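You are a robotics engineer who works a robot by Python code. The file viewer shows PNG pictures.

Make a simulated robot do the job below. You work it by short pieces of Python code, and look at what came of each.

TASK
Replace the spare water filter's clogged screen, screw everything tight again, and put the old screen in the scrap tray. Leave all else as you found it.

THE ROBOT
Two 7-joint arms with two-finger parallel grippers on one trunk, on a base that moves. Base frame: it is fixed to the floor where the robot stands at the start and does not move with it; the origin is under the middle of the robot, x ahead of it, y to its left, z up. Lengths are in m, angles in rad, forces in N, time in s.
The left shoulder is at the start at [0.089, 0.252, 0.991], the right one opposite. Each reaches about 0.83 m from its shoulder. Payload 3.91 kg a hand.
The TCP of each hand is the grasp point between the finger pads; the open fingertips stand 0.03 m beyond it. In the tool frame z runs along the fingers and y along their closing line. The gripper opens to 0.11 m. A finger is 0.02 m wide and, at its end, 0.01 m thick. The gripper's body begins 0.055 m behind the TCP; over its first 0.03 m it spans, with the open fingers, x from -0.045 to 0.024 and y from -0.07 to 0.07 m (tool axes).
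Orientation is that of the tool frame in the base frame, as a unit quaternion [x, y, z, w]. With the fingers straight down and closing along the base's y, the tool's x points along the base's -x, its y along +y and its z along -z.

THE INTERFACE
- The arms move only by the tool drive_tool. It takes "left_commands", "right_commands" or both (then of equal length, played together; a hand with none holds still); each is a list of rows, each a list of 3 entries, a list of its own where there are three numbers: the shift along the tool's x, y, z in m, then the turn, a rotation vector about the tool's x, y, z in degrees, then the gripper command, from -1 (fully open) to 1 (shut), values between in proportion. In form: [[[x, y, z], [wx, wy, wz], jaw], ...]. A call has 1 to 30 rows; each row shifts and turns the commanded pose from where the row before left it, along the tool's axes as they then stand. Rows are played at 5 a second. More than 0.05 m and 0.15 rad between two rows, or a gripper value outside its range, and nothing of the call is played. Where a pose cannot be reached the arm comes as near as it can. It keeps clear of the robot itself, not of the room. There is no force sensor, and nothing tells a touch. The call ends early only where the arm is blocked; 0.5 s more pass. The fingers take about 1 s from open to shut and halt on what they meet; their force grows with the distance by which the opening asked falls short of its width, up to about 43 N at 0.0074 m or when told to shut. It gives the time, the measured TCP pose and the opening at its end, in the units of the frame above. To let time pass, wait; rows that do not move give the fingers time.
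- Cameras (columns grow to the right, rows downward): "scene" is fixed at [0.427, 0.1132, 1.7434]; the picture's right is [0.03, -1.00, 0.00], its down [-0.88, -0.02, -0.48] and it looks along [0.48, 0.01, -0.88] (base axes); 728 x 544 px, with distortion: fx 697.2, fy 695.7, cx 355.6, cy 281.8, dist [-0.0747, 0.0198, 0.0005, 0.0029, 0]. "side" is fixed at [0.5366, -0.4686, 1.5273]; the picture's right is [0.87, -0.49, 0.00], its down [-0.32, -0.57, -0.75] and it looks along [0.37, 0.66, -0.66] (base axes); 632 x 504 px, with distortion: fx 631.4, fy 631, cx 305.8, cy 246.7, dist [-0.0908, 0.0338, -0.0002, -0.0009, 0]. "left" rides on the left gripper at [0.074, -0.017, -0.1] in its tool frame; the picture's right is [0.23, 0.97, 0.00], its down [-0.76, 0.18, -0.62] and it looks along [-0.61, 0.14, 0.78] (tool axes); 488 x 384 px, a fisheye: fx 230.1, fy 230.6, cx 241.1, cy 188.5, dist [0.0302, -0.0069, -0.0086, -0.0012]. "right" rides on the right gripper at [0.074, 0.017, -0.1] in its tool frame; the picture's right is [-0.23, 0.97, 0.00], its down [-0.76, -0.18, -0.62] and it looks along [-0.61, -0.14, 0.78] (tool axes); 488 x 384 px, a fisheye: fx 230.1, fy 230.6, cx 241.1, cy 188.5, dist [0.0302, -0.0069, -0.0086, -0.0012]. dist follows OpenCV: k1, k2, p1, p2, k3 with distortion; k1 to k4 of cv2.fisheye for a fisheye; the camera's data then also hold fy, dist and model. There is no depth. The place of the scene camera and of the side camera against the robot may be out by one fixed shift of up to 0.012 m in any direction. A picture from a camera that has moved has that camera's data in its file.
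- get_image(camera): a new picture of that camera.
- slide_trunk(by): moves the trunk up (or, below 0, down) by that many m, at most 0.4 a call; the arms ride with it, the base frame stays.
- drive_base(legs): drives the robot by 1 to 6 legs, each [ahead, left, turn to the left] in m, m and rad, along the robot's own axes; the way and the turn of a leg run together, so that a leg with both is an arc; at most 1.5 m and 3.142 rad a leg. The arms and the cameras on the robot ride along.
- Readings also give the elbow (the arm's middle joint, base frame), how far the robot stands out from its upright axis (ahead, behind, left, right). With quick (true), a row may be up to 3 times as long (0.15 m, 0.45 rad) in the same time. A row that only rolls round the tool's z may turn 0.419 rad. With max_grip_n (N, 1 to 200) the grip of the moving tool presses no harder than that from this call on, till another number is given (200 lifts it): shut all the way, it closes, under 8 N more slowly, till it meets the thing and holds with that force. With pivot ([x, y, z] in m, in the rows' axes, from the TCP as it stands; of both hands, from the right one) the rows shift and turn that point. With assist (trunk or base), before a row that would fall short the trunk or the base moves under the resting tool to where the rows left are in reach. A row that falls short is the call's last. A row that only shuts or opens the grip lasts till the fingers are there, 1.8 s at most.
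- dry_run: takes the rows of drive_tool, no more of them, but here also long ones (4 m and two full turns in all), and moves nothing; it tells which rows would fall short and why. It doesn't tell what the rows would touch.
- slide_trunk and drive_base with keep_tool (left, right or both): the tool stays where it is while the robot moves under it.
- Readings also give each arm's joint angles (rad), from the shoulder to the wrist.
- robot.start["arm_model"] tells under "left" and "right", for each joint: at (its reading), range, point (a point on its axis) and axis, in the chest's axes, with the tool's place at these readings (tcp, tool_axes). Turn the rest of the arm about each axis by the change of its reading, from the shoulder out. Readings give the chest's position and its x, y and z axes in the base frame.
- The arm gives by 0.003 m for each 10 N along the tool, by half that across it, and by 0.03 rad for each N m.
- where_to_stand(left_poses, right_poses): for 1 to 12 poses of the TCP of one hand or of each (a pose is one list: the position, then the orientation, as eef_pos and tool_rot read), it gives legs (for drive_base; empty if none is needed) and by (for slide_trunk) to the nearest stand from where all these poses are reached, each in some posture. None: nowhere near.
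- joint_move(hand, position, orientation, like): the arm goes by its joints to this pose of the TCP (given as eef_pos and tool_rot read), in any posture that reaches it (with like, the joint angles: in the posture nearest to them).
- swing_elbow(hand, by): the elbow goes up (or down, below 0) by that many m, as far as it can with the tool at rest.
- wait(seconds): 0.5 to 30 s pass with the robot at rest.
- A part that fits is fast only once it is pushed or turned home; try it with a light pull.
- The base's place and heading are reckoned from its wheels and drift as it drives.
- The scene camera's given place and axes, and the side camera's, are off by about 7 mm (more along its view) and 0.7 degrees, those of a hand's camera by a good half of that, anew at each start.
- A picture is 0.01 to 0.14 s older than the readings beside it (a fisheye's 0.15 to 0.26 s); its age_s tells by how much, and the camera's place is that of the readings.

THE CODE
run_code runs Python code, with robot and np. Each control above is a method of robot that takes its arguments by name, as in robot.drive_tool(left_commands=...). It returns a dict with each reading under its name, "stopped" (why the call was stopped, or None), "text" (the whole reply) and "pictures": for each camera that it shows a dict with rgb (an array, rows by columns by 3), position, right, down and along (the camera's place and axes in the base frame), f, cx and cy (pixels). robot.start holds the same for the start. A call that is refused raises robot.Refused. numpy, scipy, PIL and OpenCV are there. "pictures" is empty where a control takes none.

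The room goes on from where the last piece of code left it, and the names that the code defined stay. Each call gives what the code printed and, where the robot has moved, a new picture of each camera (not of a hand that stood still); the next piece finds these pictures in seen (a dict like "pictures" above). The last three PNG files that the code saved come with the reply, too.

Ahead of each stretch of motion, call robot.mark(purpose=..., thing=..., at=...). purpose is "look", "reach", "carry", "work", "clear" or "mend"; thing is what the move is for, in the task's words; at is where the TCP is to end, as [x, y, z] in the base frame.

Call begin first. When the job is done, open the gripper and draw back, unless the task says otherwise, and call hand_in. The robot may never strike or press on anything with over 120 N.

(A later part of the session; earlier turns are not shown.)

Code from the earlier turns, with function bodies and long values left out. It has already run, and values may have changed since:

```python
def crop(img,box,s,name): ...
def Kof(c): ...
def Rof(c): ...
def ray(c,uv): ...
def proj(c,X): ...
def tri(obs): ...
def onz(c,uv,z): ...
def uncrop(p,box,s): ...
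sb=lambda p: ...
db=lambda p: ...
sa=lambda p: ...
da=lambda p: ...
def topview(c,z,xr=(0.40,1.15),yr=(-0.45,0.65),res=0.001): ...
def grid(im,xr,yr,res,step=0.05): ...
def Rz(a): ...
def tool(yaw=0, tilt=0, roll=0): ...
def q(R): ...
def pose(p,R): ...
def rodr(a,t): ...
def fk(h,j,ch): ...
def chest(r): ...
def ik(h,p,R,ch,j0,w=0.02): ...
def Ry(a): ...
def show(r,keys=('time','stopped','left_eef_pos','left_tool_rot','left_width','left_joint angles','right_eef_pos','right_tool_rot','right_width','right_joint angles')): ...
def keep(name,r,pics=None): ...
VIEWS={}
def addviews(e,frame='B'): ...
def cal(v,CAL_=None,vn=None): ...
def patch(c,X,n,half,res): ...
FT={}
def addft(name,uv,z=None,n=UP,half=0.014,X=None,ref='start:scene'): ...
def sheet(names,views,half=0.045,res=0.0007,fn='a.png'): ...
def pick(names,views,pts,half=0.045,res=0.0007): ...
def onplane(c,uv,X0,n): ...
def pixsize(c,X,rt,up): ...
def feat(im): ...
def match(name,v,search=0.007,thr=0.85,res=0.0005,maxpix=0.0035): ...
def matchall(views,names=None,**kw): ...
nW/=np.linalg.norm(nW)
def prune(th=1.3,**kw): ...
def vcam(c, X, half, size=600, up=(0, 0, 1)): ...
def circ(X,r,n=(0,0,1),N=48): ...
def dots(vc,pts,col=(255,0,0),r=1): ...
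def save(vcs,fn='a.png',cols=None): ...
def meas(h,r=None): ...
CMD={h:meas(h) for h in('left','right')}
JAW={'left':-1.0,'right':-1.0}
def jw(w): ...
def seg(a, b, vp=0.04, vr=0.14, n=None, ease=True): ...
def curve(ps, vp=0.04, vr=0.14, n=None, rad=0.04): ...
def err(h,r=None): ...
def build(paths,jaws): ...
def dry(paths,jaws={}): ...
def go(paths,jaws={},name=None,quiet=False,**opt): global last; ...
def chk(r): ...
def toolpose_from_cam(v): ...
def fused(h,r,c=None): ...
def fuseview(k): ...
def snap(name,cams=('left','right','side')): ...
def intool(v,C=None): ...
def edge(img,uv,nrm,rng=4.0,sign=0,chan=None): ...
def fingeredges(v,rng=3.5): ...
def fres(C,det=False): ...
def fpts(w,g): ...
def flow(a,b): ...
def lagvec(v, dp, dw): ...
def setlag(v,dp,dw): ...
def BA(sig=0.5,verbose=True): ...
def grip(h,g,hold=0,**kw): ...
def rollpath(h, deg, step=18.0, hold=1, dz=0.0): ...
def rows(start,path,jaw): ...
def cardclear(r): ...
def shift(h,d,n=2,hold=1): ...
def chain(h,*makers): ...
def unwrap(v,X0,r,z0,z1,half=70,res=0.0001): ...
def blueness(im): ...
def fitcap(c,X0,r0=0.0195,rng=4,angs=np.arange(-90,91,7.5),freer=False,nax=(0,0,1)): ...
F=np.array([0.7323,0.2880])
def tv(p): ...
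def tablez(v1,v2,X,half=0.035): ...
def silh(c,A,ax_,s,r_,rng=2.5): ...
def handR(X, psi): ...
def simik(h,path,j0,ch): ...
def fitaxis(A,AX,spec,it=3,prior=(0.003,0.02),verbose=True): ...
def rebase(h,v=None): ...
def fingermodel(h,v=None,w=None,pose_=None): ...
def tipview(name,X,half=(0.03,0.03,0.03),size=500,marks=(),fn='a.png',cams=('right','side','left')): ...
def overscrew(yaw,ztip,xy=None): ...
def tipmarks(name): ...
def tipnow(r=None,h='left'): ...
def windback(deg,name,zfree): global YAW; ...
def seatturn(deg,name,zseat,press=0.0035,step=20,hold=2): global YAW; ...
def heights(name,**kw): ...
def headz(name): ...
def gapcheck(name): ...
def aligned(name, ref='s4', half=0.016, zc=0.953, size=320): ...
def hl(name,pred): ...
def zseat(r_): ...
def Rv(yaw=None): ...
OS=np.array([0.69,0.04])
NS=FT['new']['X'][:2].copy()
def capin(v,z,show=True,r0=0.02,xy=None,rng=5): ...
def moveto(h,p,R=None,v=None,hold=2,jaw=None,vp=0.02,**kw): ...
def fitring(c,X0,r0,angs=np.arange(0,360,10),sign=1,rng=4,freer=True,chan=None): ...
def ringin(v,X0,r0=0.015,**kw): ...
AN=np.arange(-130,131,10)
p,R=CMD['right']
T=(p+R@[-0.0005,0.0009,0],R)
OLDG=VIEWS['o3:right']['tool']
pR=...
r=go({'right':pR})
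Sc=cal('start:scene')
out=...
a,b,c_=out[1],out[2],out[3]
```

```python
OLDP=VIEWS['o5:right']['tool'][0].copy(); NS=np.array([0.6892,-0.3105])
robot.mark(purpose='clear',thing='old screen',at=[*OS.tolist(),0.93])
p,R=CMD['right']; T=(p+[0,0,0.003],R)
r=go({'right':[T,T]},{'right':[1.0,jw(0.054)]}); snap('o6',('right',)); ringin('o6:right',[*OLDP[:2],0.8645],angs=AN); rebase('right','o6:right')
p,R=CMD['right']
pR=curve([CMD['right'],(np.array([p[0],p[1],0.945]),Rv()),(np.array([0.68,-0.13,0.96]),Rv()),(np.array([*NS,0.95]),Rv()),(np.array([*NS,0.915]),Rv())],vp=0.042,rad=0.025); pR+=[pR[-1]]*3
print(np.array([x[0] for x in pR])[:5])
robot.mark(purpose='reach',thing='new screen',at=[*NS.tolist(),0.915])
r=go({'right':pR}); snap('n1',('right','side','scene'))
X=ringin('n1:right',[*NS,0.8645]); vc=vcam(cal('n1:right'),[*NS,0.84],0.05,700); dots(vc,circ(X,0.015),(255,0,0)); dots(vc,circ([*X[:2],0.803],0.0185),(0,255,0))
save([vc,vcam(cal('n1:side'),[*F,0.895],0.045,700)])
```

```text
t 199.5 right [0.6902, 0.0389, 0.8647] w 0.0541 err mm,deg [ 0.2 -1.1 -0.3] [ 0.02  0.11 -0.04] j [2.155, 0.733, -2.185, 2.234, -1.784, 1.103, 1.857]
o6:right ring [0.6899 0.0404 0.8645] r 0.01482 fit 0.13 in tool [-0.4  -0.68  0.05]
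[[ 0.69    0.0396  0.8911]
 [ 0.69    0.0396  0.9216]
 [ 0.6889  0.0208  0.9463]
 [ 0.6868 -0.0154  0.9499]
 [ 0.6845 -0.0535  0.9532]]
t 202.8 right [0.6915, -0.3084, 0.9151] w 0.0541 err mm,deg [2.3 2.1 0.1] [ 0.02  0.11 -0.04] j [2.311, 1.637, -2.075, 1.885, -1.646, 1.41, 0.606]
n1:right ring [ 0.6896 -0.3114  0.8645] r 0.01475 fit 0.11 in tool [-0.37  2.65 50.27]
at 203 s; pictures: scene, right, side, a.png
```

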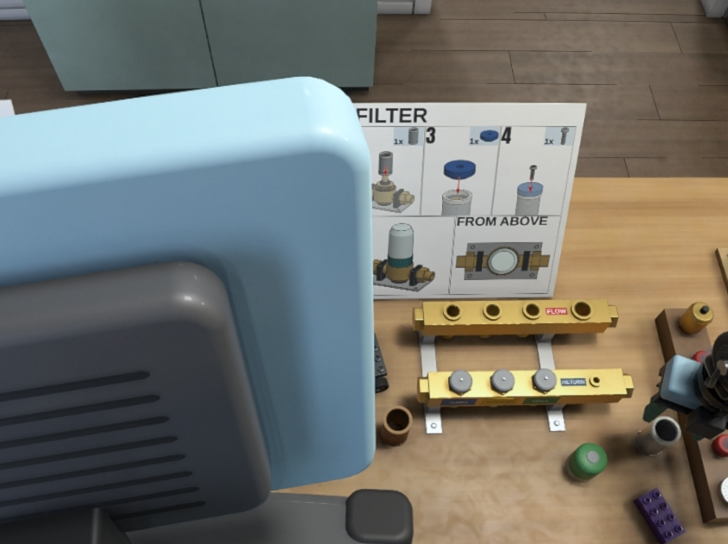

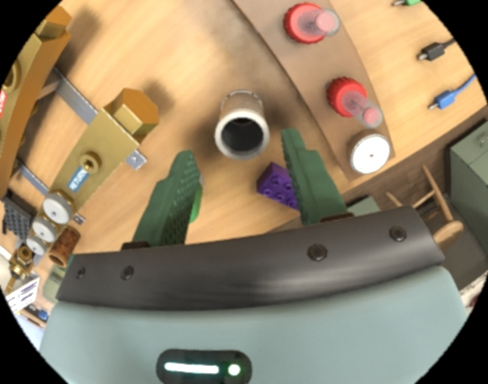

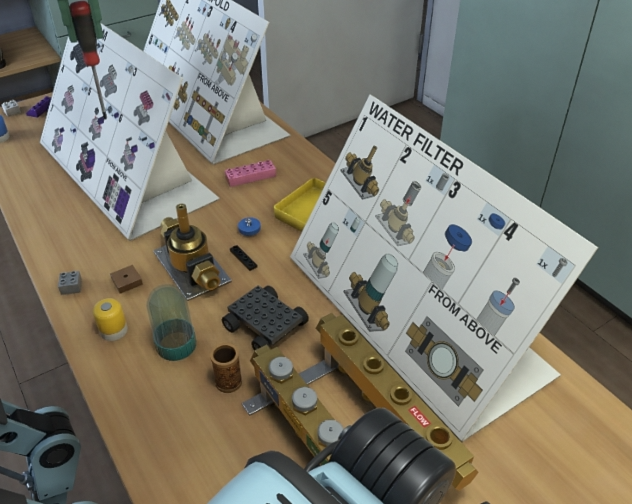

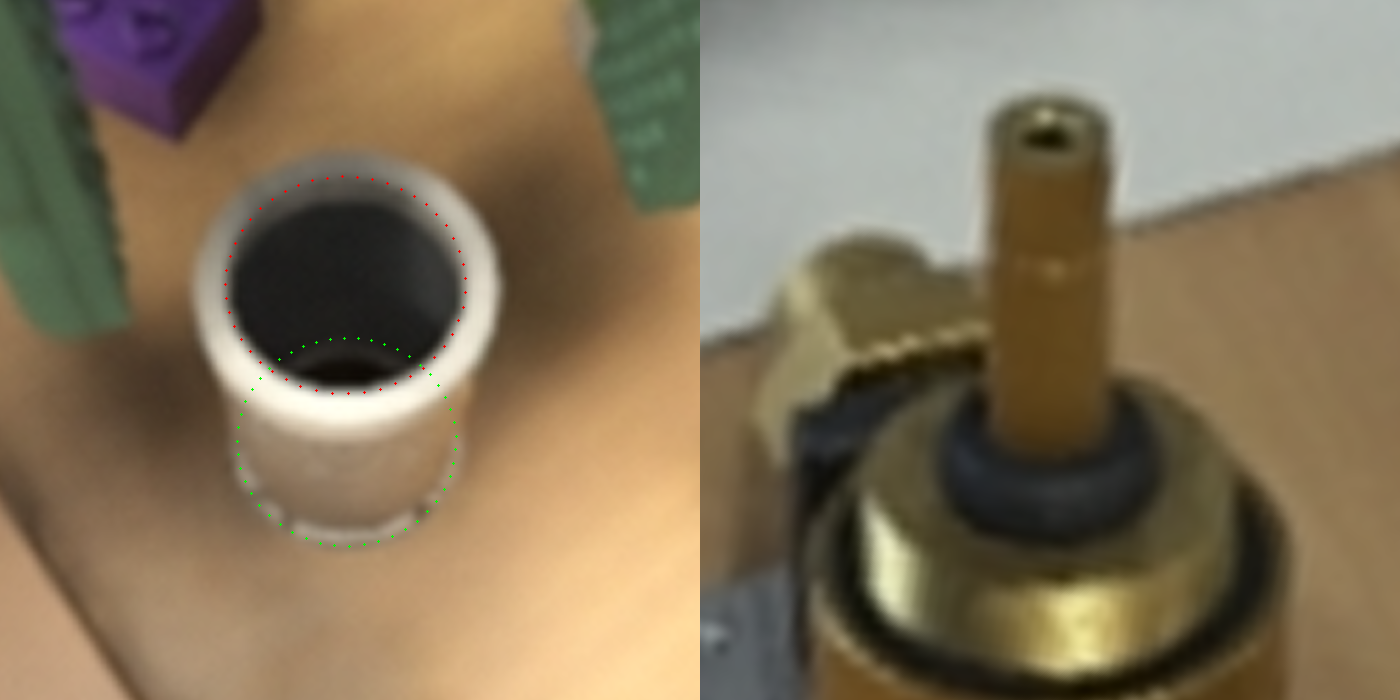

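```python
Sc=cal('start:scene'); TLc=FT['_w0']['X']
out=[]
for uv,hf in(((386,165),0.035),((458,195),0.04),((413,135),0.022)):
    X=onplane(Sc,uv,TLc,nW)
    for v in('start:scene','start:side'):
        im=np.mean([patch(cal(w_),X,nW,hf,hf/200)[0].astype(float) for w_ in ([v] if 'scene' in v else [v,'n1:side','c1:side','o1:side'])],0).astype(np.uint8); out.append(dict(rgb=im))
save(out,cols=3)
save([vcam(cal('n1:right'),[*NS,0.812],0.028,600),vcam(cal('start:right'),[*NS,0.83],0.045,600),vcam(cal('n1:side'),[0.69,0.04,0.835],0.045,600)],'b.png')
```

```text
at 203 s; pictures: a.png, b.png
```

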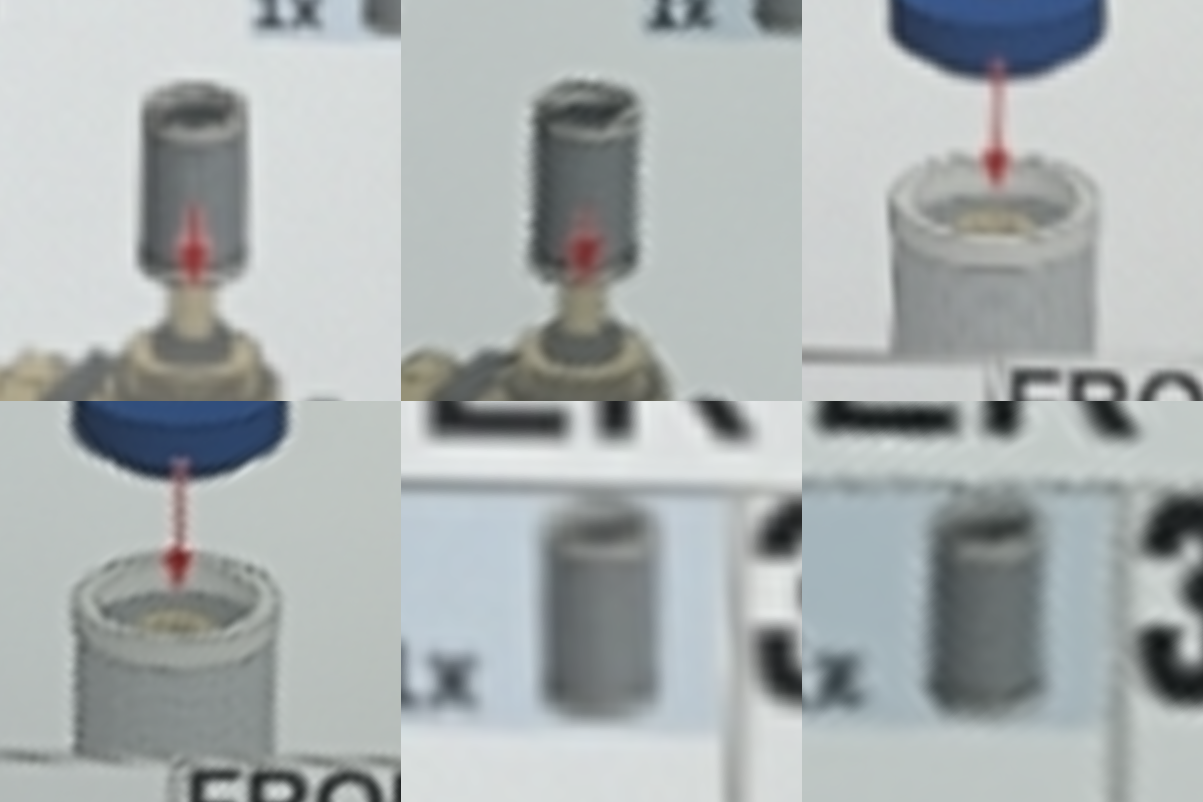

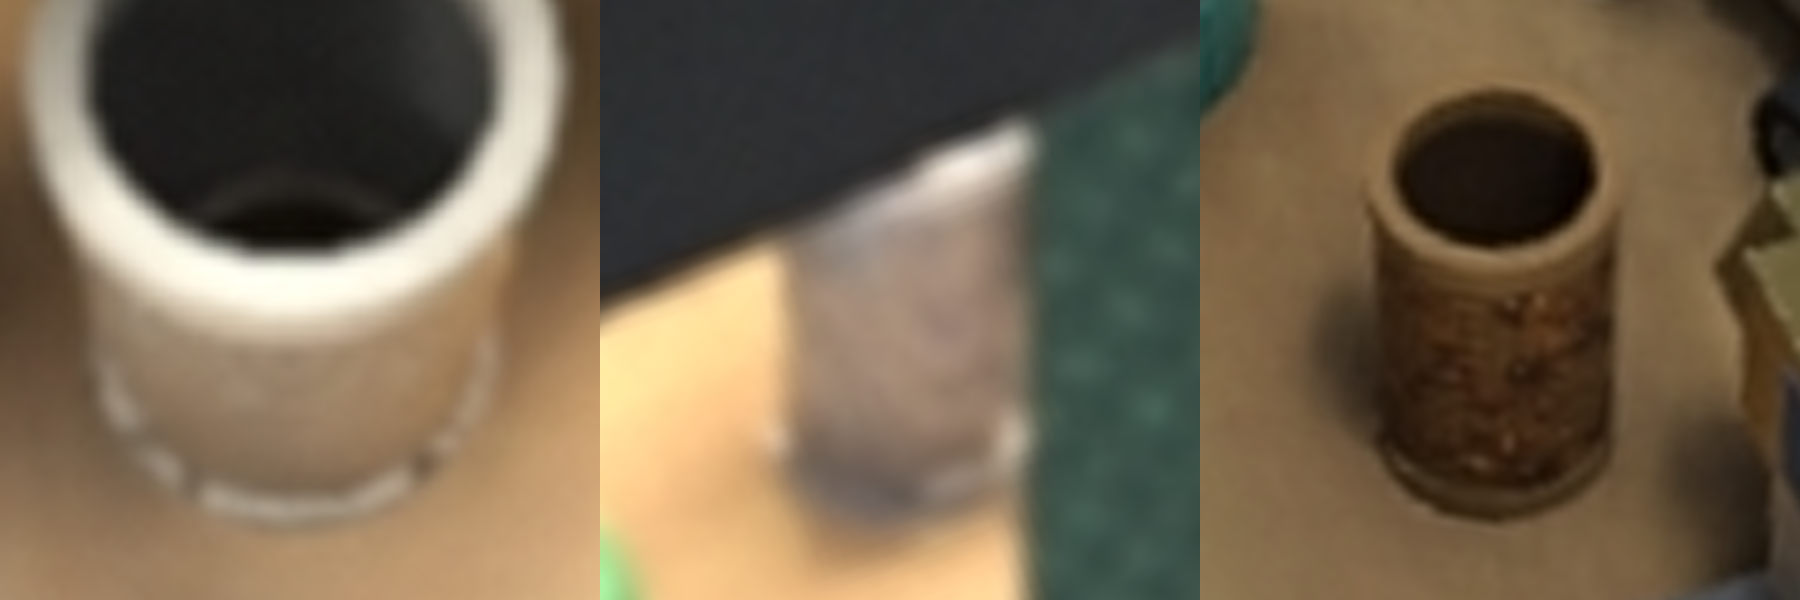

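```python
robot.mark(purpose='reach',thing='new screen',at=[0.6898,-0.3113,0.866])
r=moveto('right',[0.6898,-0.3113,0.8655],v='n1:right',jaw=jw(0.05),vp=0.015); snap('n2',('right',))
def outer(v,z,sign=-1,angs=np.arange(-90,91,7.5),xy=(0,0)):
    c=intool(v); ch=c['rgb'].astype(float)[...,2]
    X,r_,e=fitring(c,[*xy,z],0.0187,angs=angs,sign=sign,rng=4,chan=ch); print(v,'outer edge in tool',(X*1e3).round(2),round(r_*1e3,2),round(e,2)); return X
zt=VIEWS['n2:right']['tool'][0][2]-0.8645
outer('n2:right',zt); outer('o2:right',0.0024,sign=1); X=ringin('n2:right',[0.6896,-0.3114,0.8645],angs=np.r_[60:301:10])
ringin('o2:right',[*F,0.9355],angs=np.r_[60:301:10])
vs_=[vcam(intool(v),[0,0,0.015],0.035,600,up=(0,0,-1)) for v in('o3:right','n2:right')]
for v in vs_: dots(v,circ([-0.0004,0.0001,0.0017],0.0187),(255,0,0)); dots(v,circ([-0.0004,0.0001,0.0017],0.0149),(255,0,0))
save(vs_)
```

```text
t 204.3 right [0.6886, -0.3103, 0.8649] w 0.05 err mm,deg [-1.2  1.  -0.6] [ 0.02  0.11 -0.04] j [2.21, 1.599, -2.136, 1.845, -1.672, 1.248, 0.609]
n2:right outer edge in tool [-0.31 -0.78  0.54] 17.71 0.35
o2:right outer edge in tool [-0.61  1.05  2.4 ] 18.75 0.09
n2:right ring [ 0.69   -0.3118  0.8645] r 0.01459 fit 0.18 in tool [2.01 0.49 0.54]
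o2:right ring [0.7318 0.288  0.9355] r 0.01499 fit 0.1 in tool [-0.59  1.    2.39]
at 204 s; pictures: scene, right, side, a.png
```

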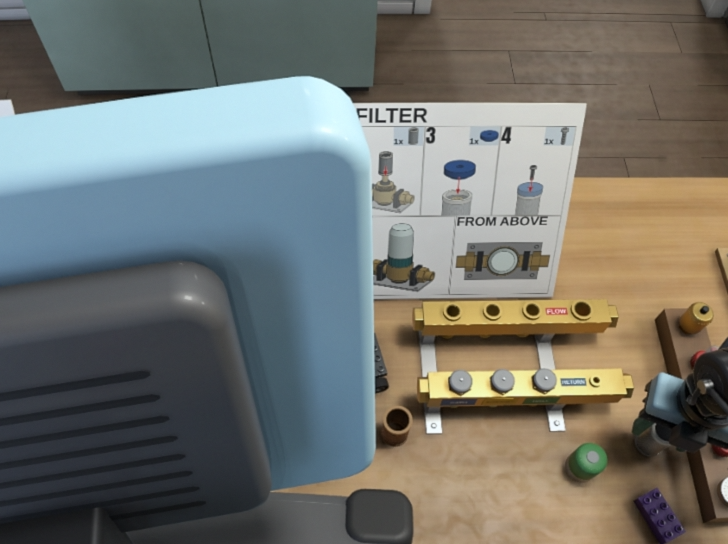

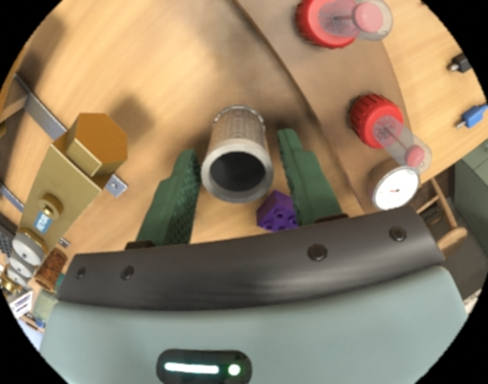

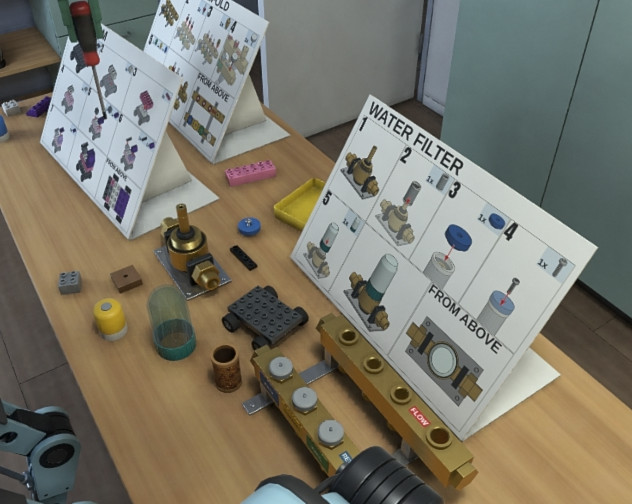

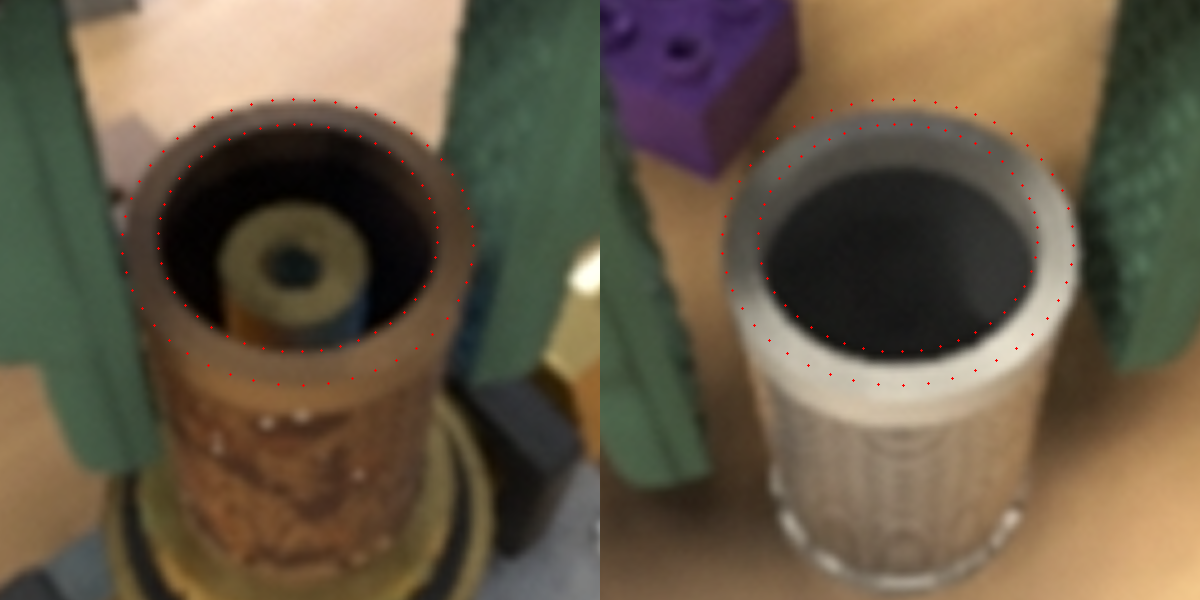

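```python
p,R=CMD['right']; T=(p+R@[0.0017,0.0002,0],R)
r=go({'right':[T,T,T]},{'right':[JAW['right'],JAW['right'],1.0]}); snap('n3',('right',)); NEWG=VIEWS['n3:right']['tool']; print(NEWG[0]); ringin('n3:right',[0.6896,-0.3114,0.8645],angs=np.r_[60:301:10])
rebase('right','n3:right'); p,R=CMD['right']
pR=curve([CMD['right'],(np.array([p[0],p[1],0.985]),Rv()),(np.array([0.69,-0.1,1.02]),Rv()),(np.array([0.715,0.18,1.03]),Rv()),(np.array([*F,1.025]),Rv()),(np.array([*F,1.004]),Rv())],vp=0.043,rad=0.03); pR+=[pR[-1]]*3
print(np.array([x[0] for x in pR])[:6])
robot.mark(purpose='carry',thing='new screen',at=[*F.tolist(),0.937])
r=go({'right':pR}); snap('n4',('right','side')); print(VIEWS['n4:right']['tool'][0],r['right_elbow'])
vs_=[vcam(intool(v),[0,0,0.02],0.04,500,up=(0,0,-1)) for v in('o3:right','n3:right','n4:right')]
for v in vs_: dots(v,circ([-0.0004,0.0001,0.0017],0.0187),(255,0,0)); dots(v,circ([-0.0004,0.0001,0.0017],0.0149),(255,0,0)); dots(v,circ([-0.0004,0.0001,0.0632],0.0187),(0,255,0))
v2=vcam(cal('n4:side'),[*F,0.93],0.06,500); p,R=VIEWS['n4:right']['tool']; dots(v2,circ(p+R@[0,0,0.0625],0.0187),(0,255,0)); dots(v2,circ([*F,0.93],0.008),(255,0,0))
save(vs_+[v2],cols=2)
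```

```text
t 205.5 right [0.6909, -0.311, 0.8653] w 0.0363 err mm,deg [-0.43  1.07 -0.2 ] [-0.09  0.13 -0.04] j [2.208, 1.592, -2.135, 1.836, -1.669, 1.244, 0.606]
[ 0.6903 -0.3113  0.8653]
n3:right ring [ 0.6907 -0.3121  0.8645] r 0.01369 fit 0.48 in tool [0.57 0.63 0.78]
[[ 0.6903 -0.3113  0.8924]
 [ 0.6903 -0.3113  0.9224]
 [ 0.6903 -0.3113  0.9551]
 [ 0.6903 -0.2962  0.9848]
 [ 0.6903 -0.2605  0.9934]
 [ 0.6902 -0.2224  0.9997]]
t 210.2 right [0.7353, 0.2842, 1.0039] w 0.0362 err mm,deg [ 3.  -3.8 -0.1] [ 0.02  0.11 -0.04] j [2.262, 0.063, -1.778, 1.698, -1.314, 1.354, 1.923]
[0.7348 0.2852 1.0043] [0.7048, -0.0156, 1.2521]
at 210 s; pictures: scene, right, side, a.png
```

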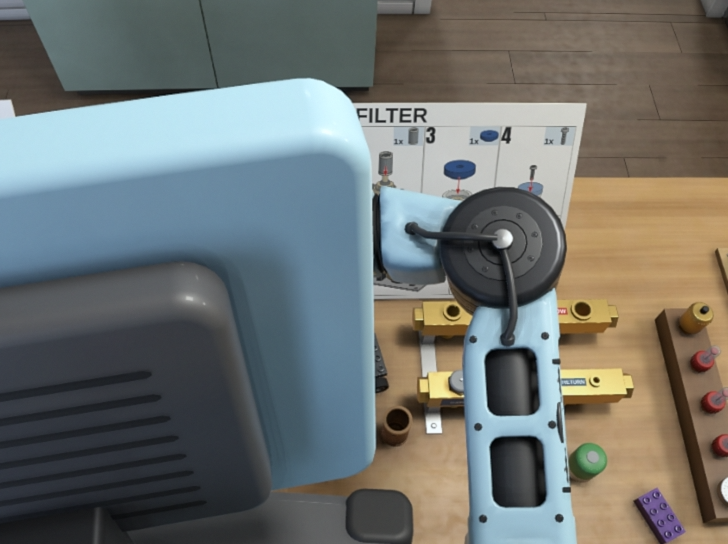

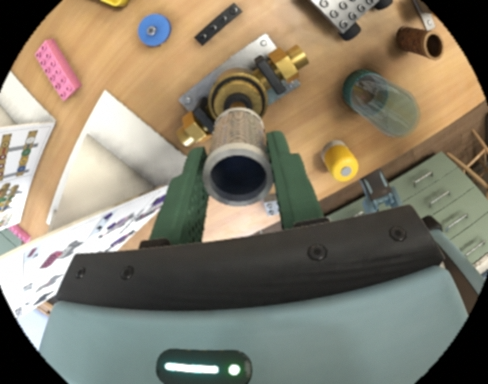

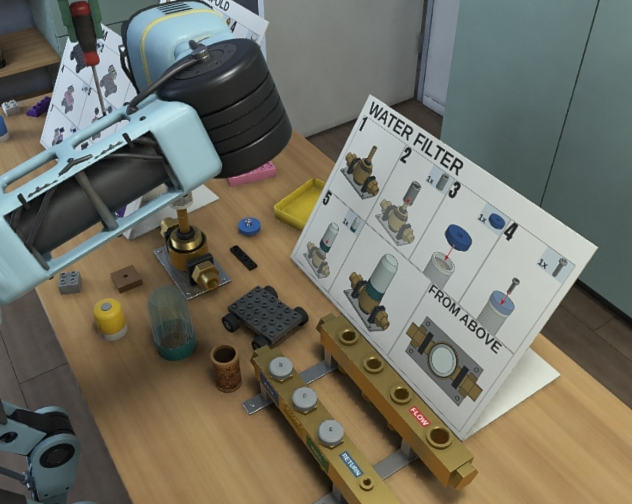

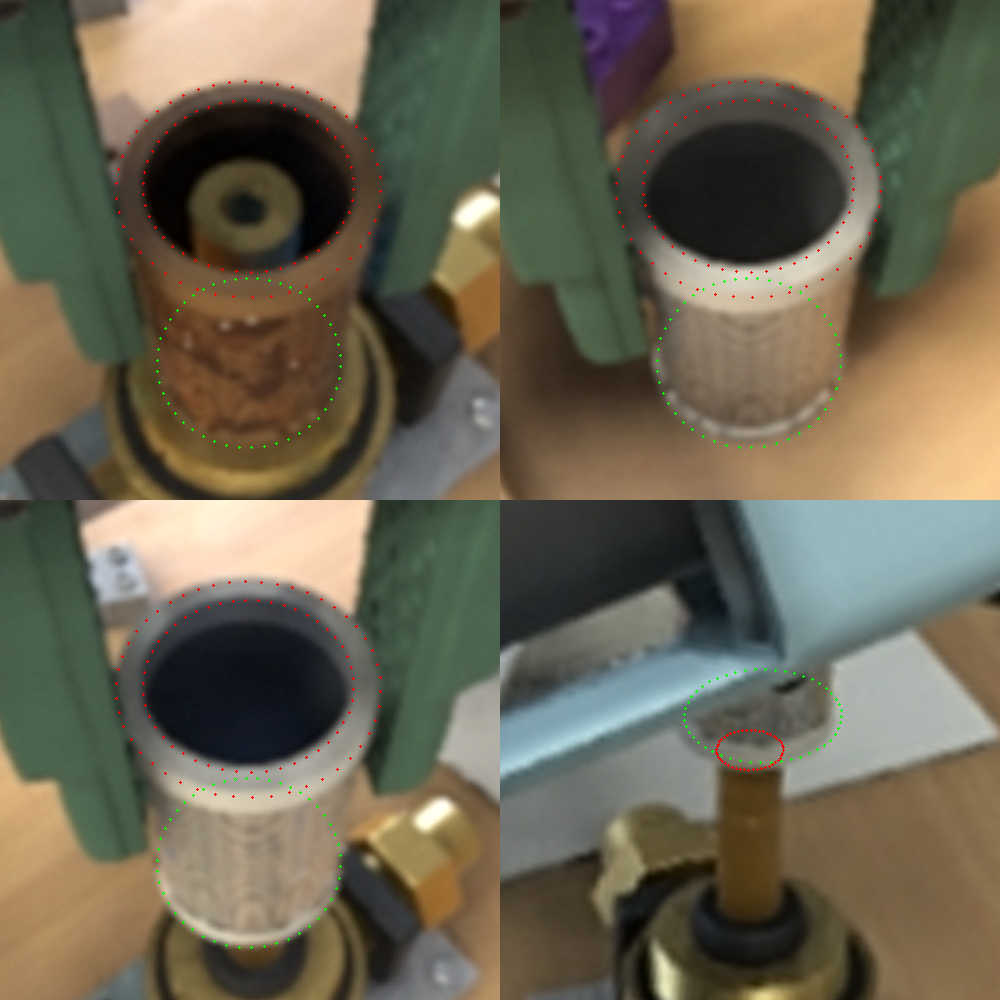

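```python
rebase('right','n4:right'); TG=np.array([0.7326,0.2878])
pR=curve([CMD['right'],(np.array([*TG,0.995]),Rv()),(np.array([*TG,0.951]),Rv())],vp=0.013,rad=0.004); pR+=[pR[-1]]*2
r=go({'right':pR}); snap('n5',('right','side')); p,R=VIEWS['n5:right']['tool']; print(p)
v2=vcam(cal('n5:side'),[*F,0.895],0.04,700); dots(v2,circ(p+R@[-0.0006,0,0.0625],0.0187),(0,255,0)); dots(v2,circ([*F,0.8745],0.0187),(255,0,0))
v1=vcam(cal('n5:right'),[*F,0.895],0.04,700); dots(v1,circ(p+R@[-0.0006,0,0.0625],0.0187),(0,255,0)); dots(v1,circ([*F,0.8745],0.025),(255,0,0))
save([v1,v2])
```

```text
t 211.8 right [0.7303, 0.2896, 0.9524] w 0.0362 err mm,deg [-2.3  1.8  1.4] [ 0.02  0.11 -0.04] j [2.183, 0.037, -1.848, 1.7, -1.401, 1.283, 1.958]
[0.73   0.2896 0.9525]
at 212 s; pictures: scene, right, side, a.png
```

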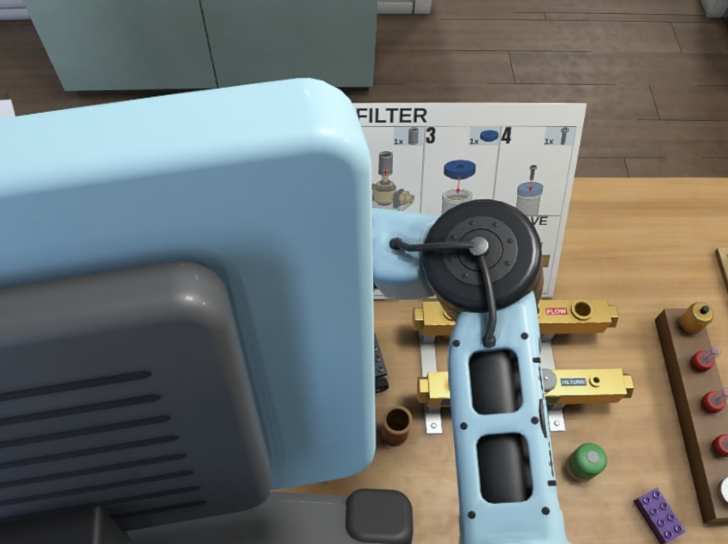

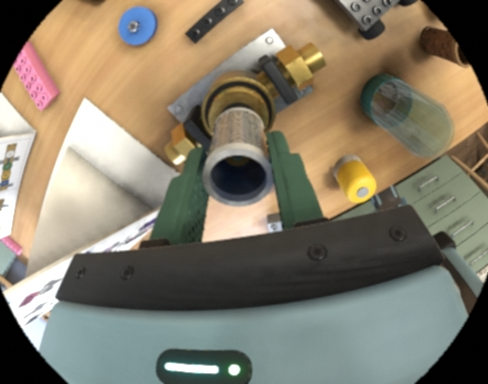

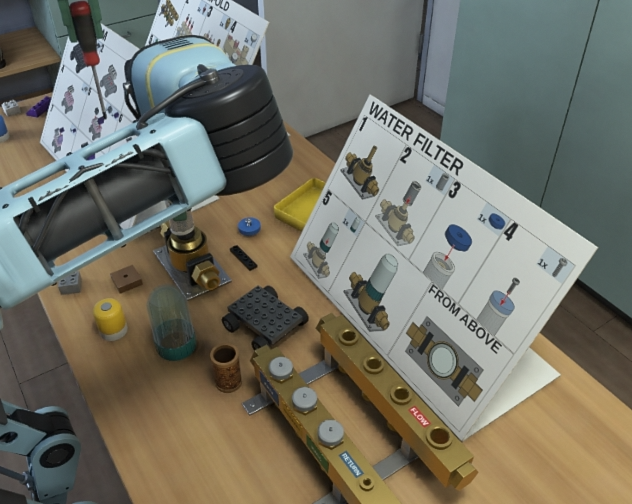

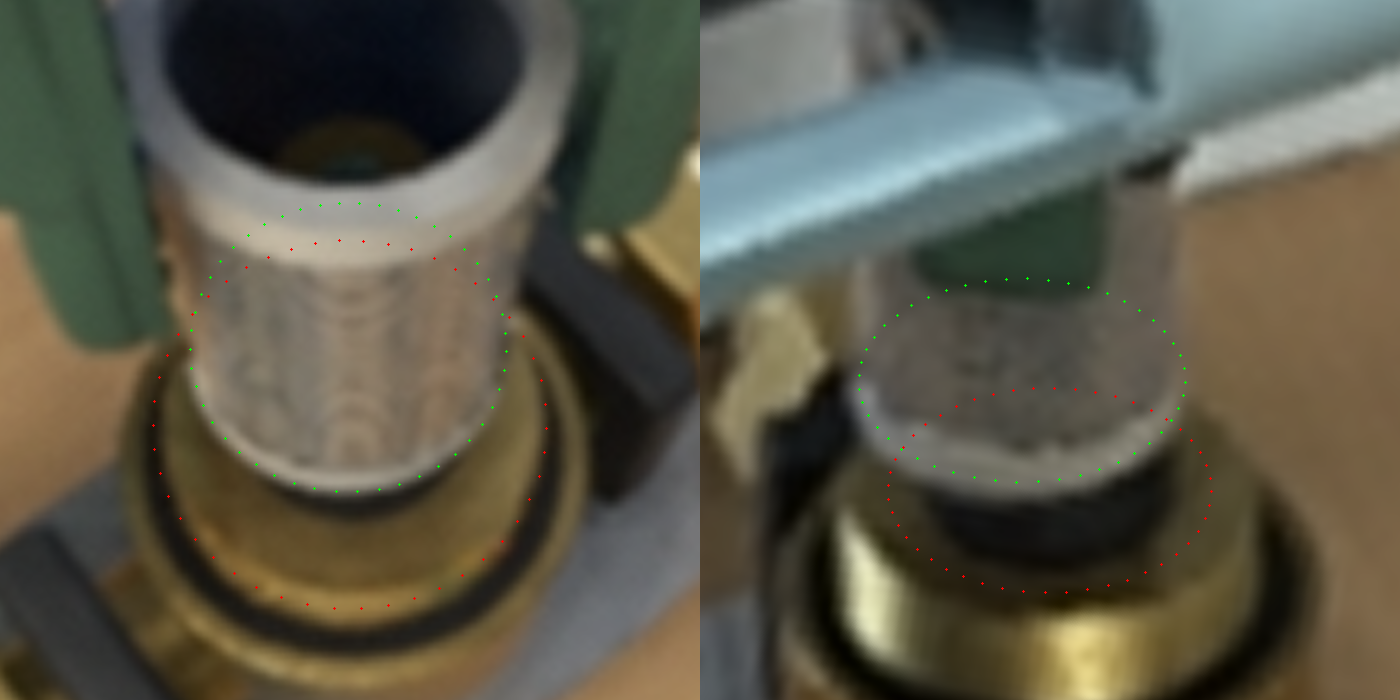

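```python
p,R=CMD['right']; T=(p+[0.0031,-0.0019,-0.003],R)
r=go({'right':[T]*3}); snap('n6',('right','side')); p,R=VIEWS['n6:right']['tool']; print(p)
def seatview(name):
    p,R=VIEWS[name+':right']['tool']
    v2=vcam(cal(name+':side'),[*F,0.895],0.04,700); dots(v2,circ(p+R@[-0.0006,0,0.0635],0.0187),(0,255,0)); dots(v2,circ([*F,0.8735],0.0187),(255,0,0))
    v1=vcam(cal(name+':right'),[*F,0.895],0.04,700); dots(v1,circ(p+R@[-0.0006,0,0.0635],0.0187),(0,255,0)); dots(v1,circ([*F,0.8735],0.025),(255,0,0))
    save([v1,v2])
seatview('n6')
```

```text
t 212.5 right [0.7326, 0.2868, 0.949] w 0.0362 err mm,deg [-3.1  0.9  1. ] [ 0.02  0.11 -0.04] j [2.178, 0.04, -1.854, 1.698, -1.407, 1.279, 1.951]
[0.7324 0.2872 0.949 ]
at 213 s; pictures: scene, right, side, a.png
```

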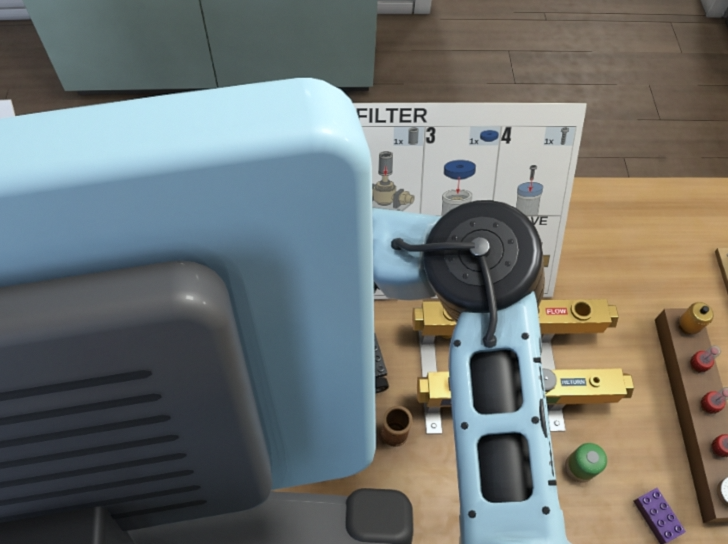

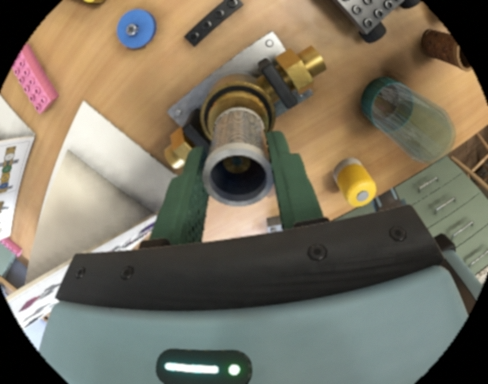

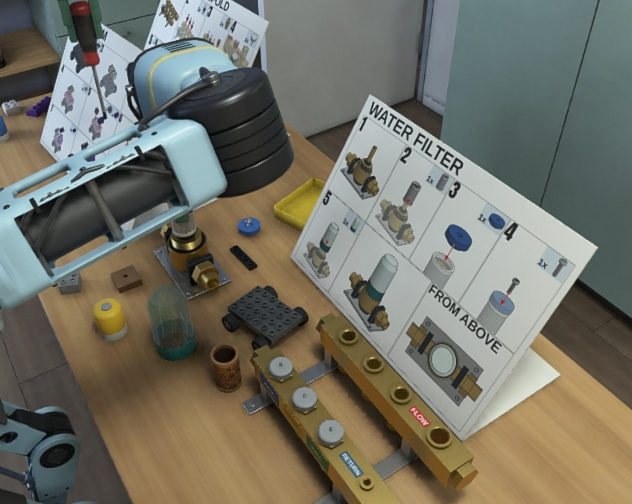

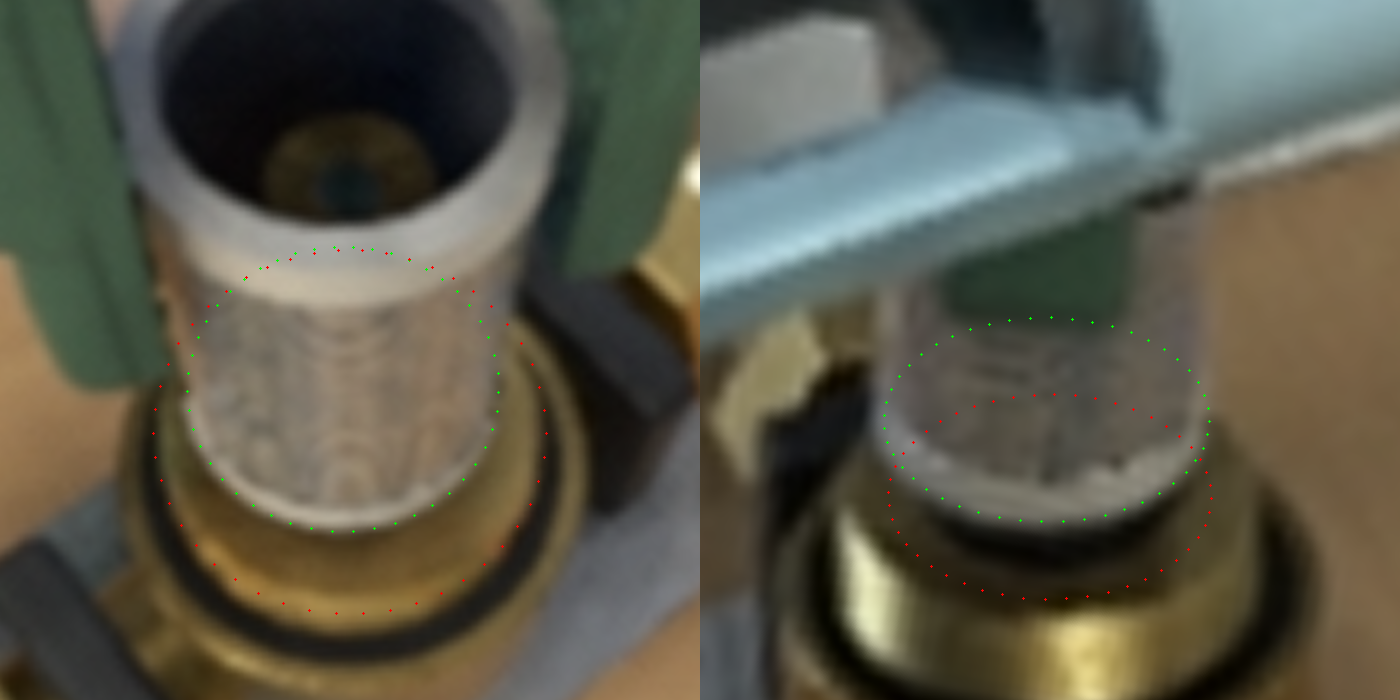

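```python
robot.mark(purpose='work',thing='new screen',at=[*F.tolist(),0.9365])
p,R=CMD['right']; T=(p+[0.0004,0.0005,-0.003],R); T2=(T[0]+[0,0,-0.0137],R)
r=go({'right':[T]+seg(T,T2,n=4)+[T2]*2}); snap('n7',('right','side')); print(VIEWS['n7:right']['tool'][0],OLDG[0])
save([vcam(cal(v),[*F,0.905],0.045,500) for v in('o3:right','o3:side','n7:right','n7:side')],cols=2)
```

```text
t 214.0 right [0.7325, 0.2871, 0.9374] w 0.0362 err mm,deg [-3.6  0.7  6.1] [ 0.02  0.11 -0.15] j [2.157, 0.033, -1.868, 1.688, -1.426, 1.265, 1.953]
[0.7327 0.2875 0.9377] [0.7322 0.2878 0.9372]
at 214 s; pictures: scene, right, side, a.png
```

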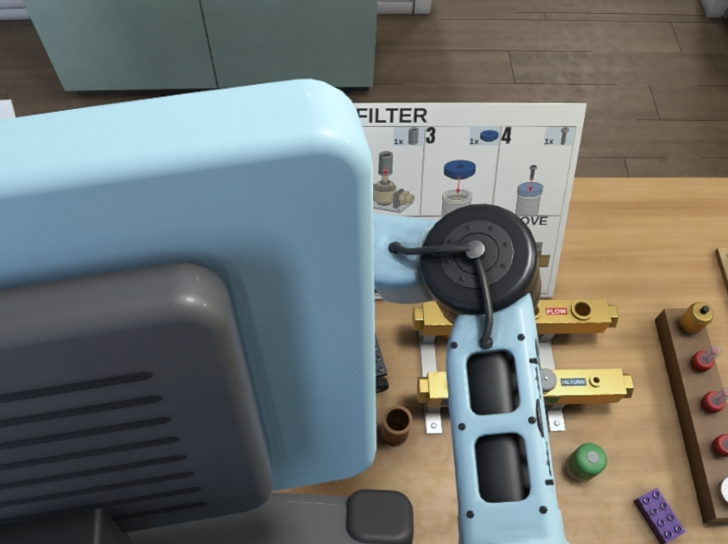

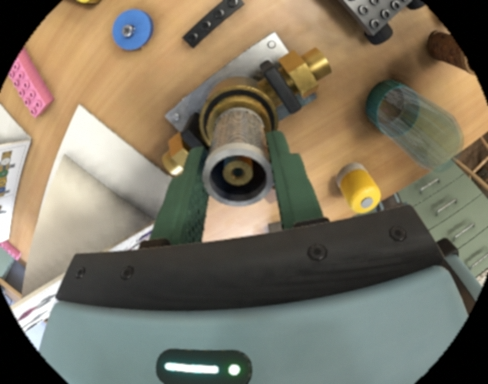

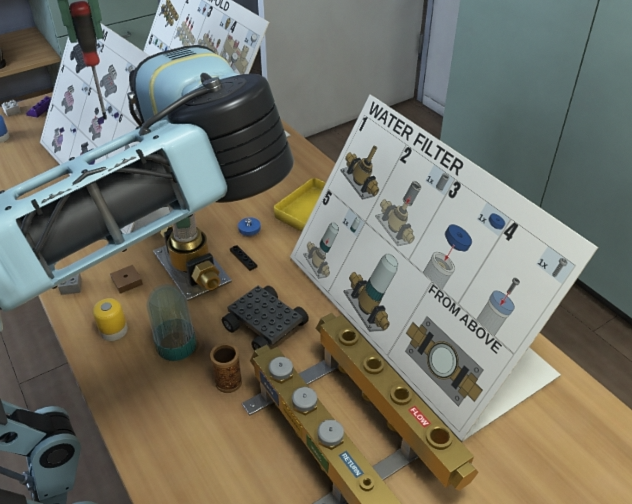

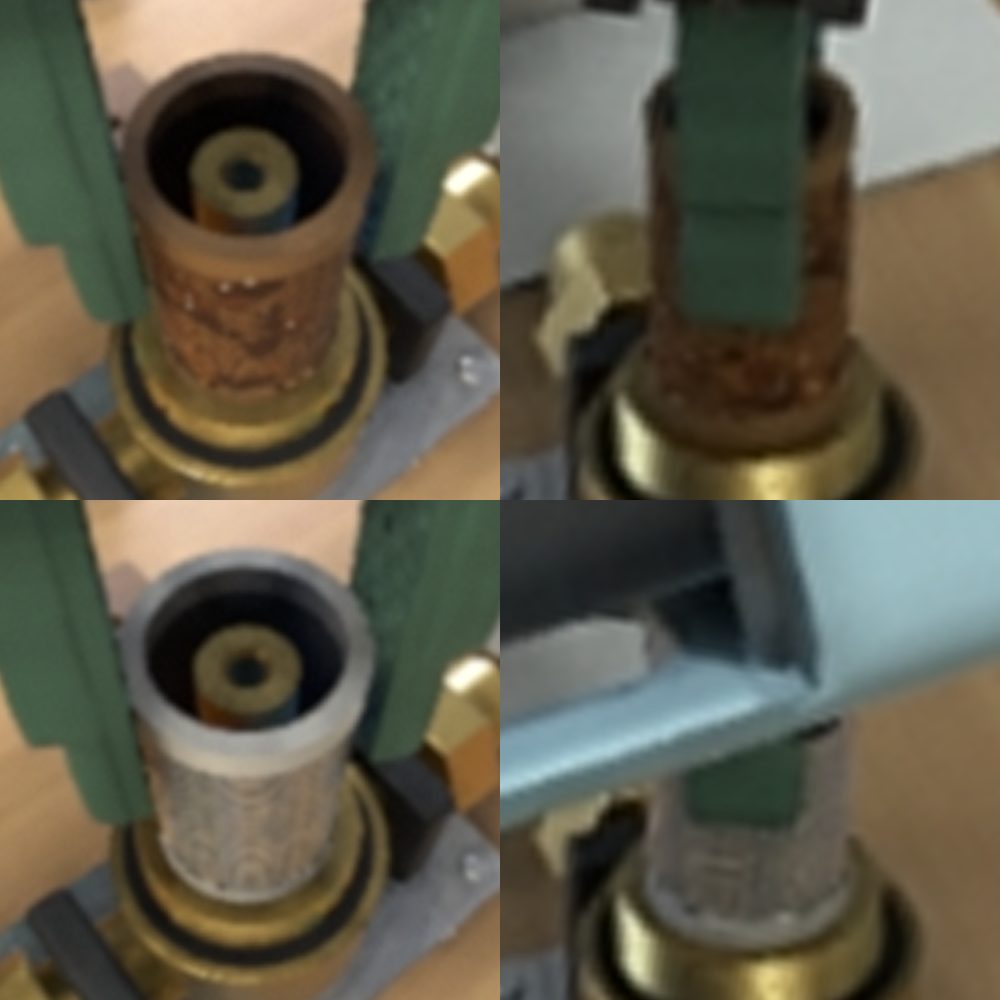

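```python
def relpost(v,angs_rim,sign_out):
    c=cal(v); ch=c['rgb'].astype(float); yel=ch[...,0]+ch[...,1]-ch[...,2]
    Xp,rp,ep=fitring(c,[*F,0.9305],0.0085,angs=np.arange(-100,101,10),sign=-1,rng=3,chan=yel)
    Xi,ri,ei=fitring(c,[*F,0.9355],0.015,angs=np.arange(120,241,7.5),sign=1,rng=3,freer=False)
    Xo,ro,eo=fitring(c,[*F,0.9355],0.0187,angs=np.arange(-70,71,7.5),sign=1,rng=3,freer=False,chan=ch[...,0])
    R=VIEWS[v]['tool'][1]; print(v,'post',Xp.round(4),round(rp,4),round(ep,2),'inner-post',(R.T@(Xi-Xp)*1e3).round(2)[:2],round(ei,2),'outer-post',(R.T@(Xo-Xp)*1e3).round(2)[:2],round(eo,2))
for v in('o2:right','o3:right','n7:right'): relpost(v,None,1)
def avgside(n=6):
    c=cal('start:side'); return dict(c,rgb=np.mean([robot.get_image(camera='side')['pictures']['side']['rgb'].astype(float) for i in range(n)],0).astype(np.uint8))
old=dict(cal('start:side'),rgb=np.mean([VIEWS[k+':side']['c']['rgb'].astype(float) for k in('c1','c2','c3','o1','o2','o3')],0).astype(np.uint8))
a,b=vcam(old,[*F,0.872],0.03,700),vcam(avgside(),[*F,0.872],0.03,700)
for v in(a,b):
    v['rgb']=np.clip(v['rgb'].astype(float)*1.6,0,255).astype(np.uint8); dots(v,circ([*F,0.8735],0.0187),(255,0,0))
save([a,b])
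```

```text
o2:right post [0.7323 0.2876 0.9305] 0.0082 0.06 inner-post [-0.59 -0.13] 0.15 outer-post [-0.63 -0.14] 0.08
o3:right post [0.7321 0.2871 0.9305] 0.0081 0.05 inner-post [-0.64 -0.69] 0.15 outer-post [-0.44 -0.62] 0.09
n7:right post [0.732  0.2878 0.9305] 0.0082 0.04 inner-post [-0.92 -0.01] 0.12 outer-post [-1.   -0.03] 0.1
at 214 s; pictures: a.png
```

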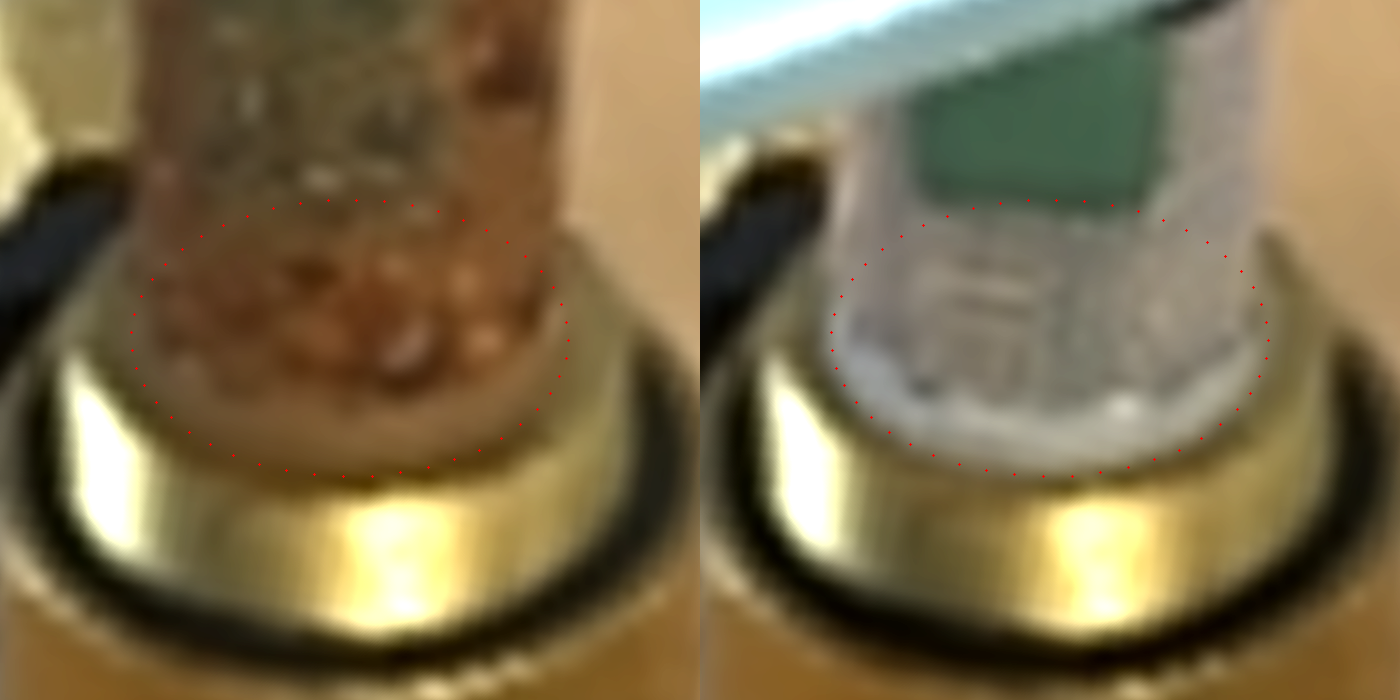

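```python
r=go({'right':shift('right',[0,0,-0.0025],n=1,hold=2)}); snap('n8',('right','side')); print(VIEWS['n8:right']['tool'][0]); relpost('n8:right',None,1)
r=go({'right':shift('right',[0,0,0.0105],n=2,hold=2)}); snap('n9',('right','side')); print(VIEWS['n9:right']['tool'][0]); relpost('n9:right',None,1)
save([vcam(cal(v),[*F,0.905],0.045,500) for v in('n7:right','n8:right','n9:right','n7:side','n8:side','n9:side')],cols=3)
```

```text
t 214.7 right [0.7325, 0.2872, 0.9374] w 0.0361 err mm,deg [-3.6  0.8  8.6] [ 0.02  0.11 -0.15] j [2.155, 0.033, -1.868, 1.686, -1.426, 1.265, 1.951]
[0.7329 0.2876 0.9376]
n8:right post [0.7321 0.2878 0.9305] 0.0081 0.04 inner-post [-0.88  0.  ] 0.11 outer-post [-0.97  0.03] 0.08
t 215.6 right [0.7332, 0.2873, 0.9401] w 0.0361 err mm,deg [-2.9  0.9  0.8] [-0.09  0.13 -0.04] j [2.161, 0.035, -1.864, 1.691, -1.422, 1.269, 1.951]
[0.733  0.2875 0.9399]
n9:right post [0.7319 0.2877 0.9305] 0.008 0.05 inner-post [-1.76 -0.45] 0.06 outer-post [ 1.82 -0.31] 0.65
at 216 s; pictures: scene, side, a.png
```

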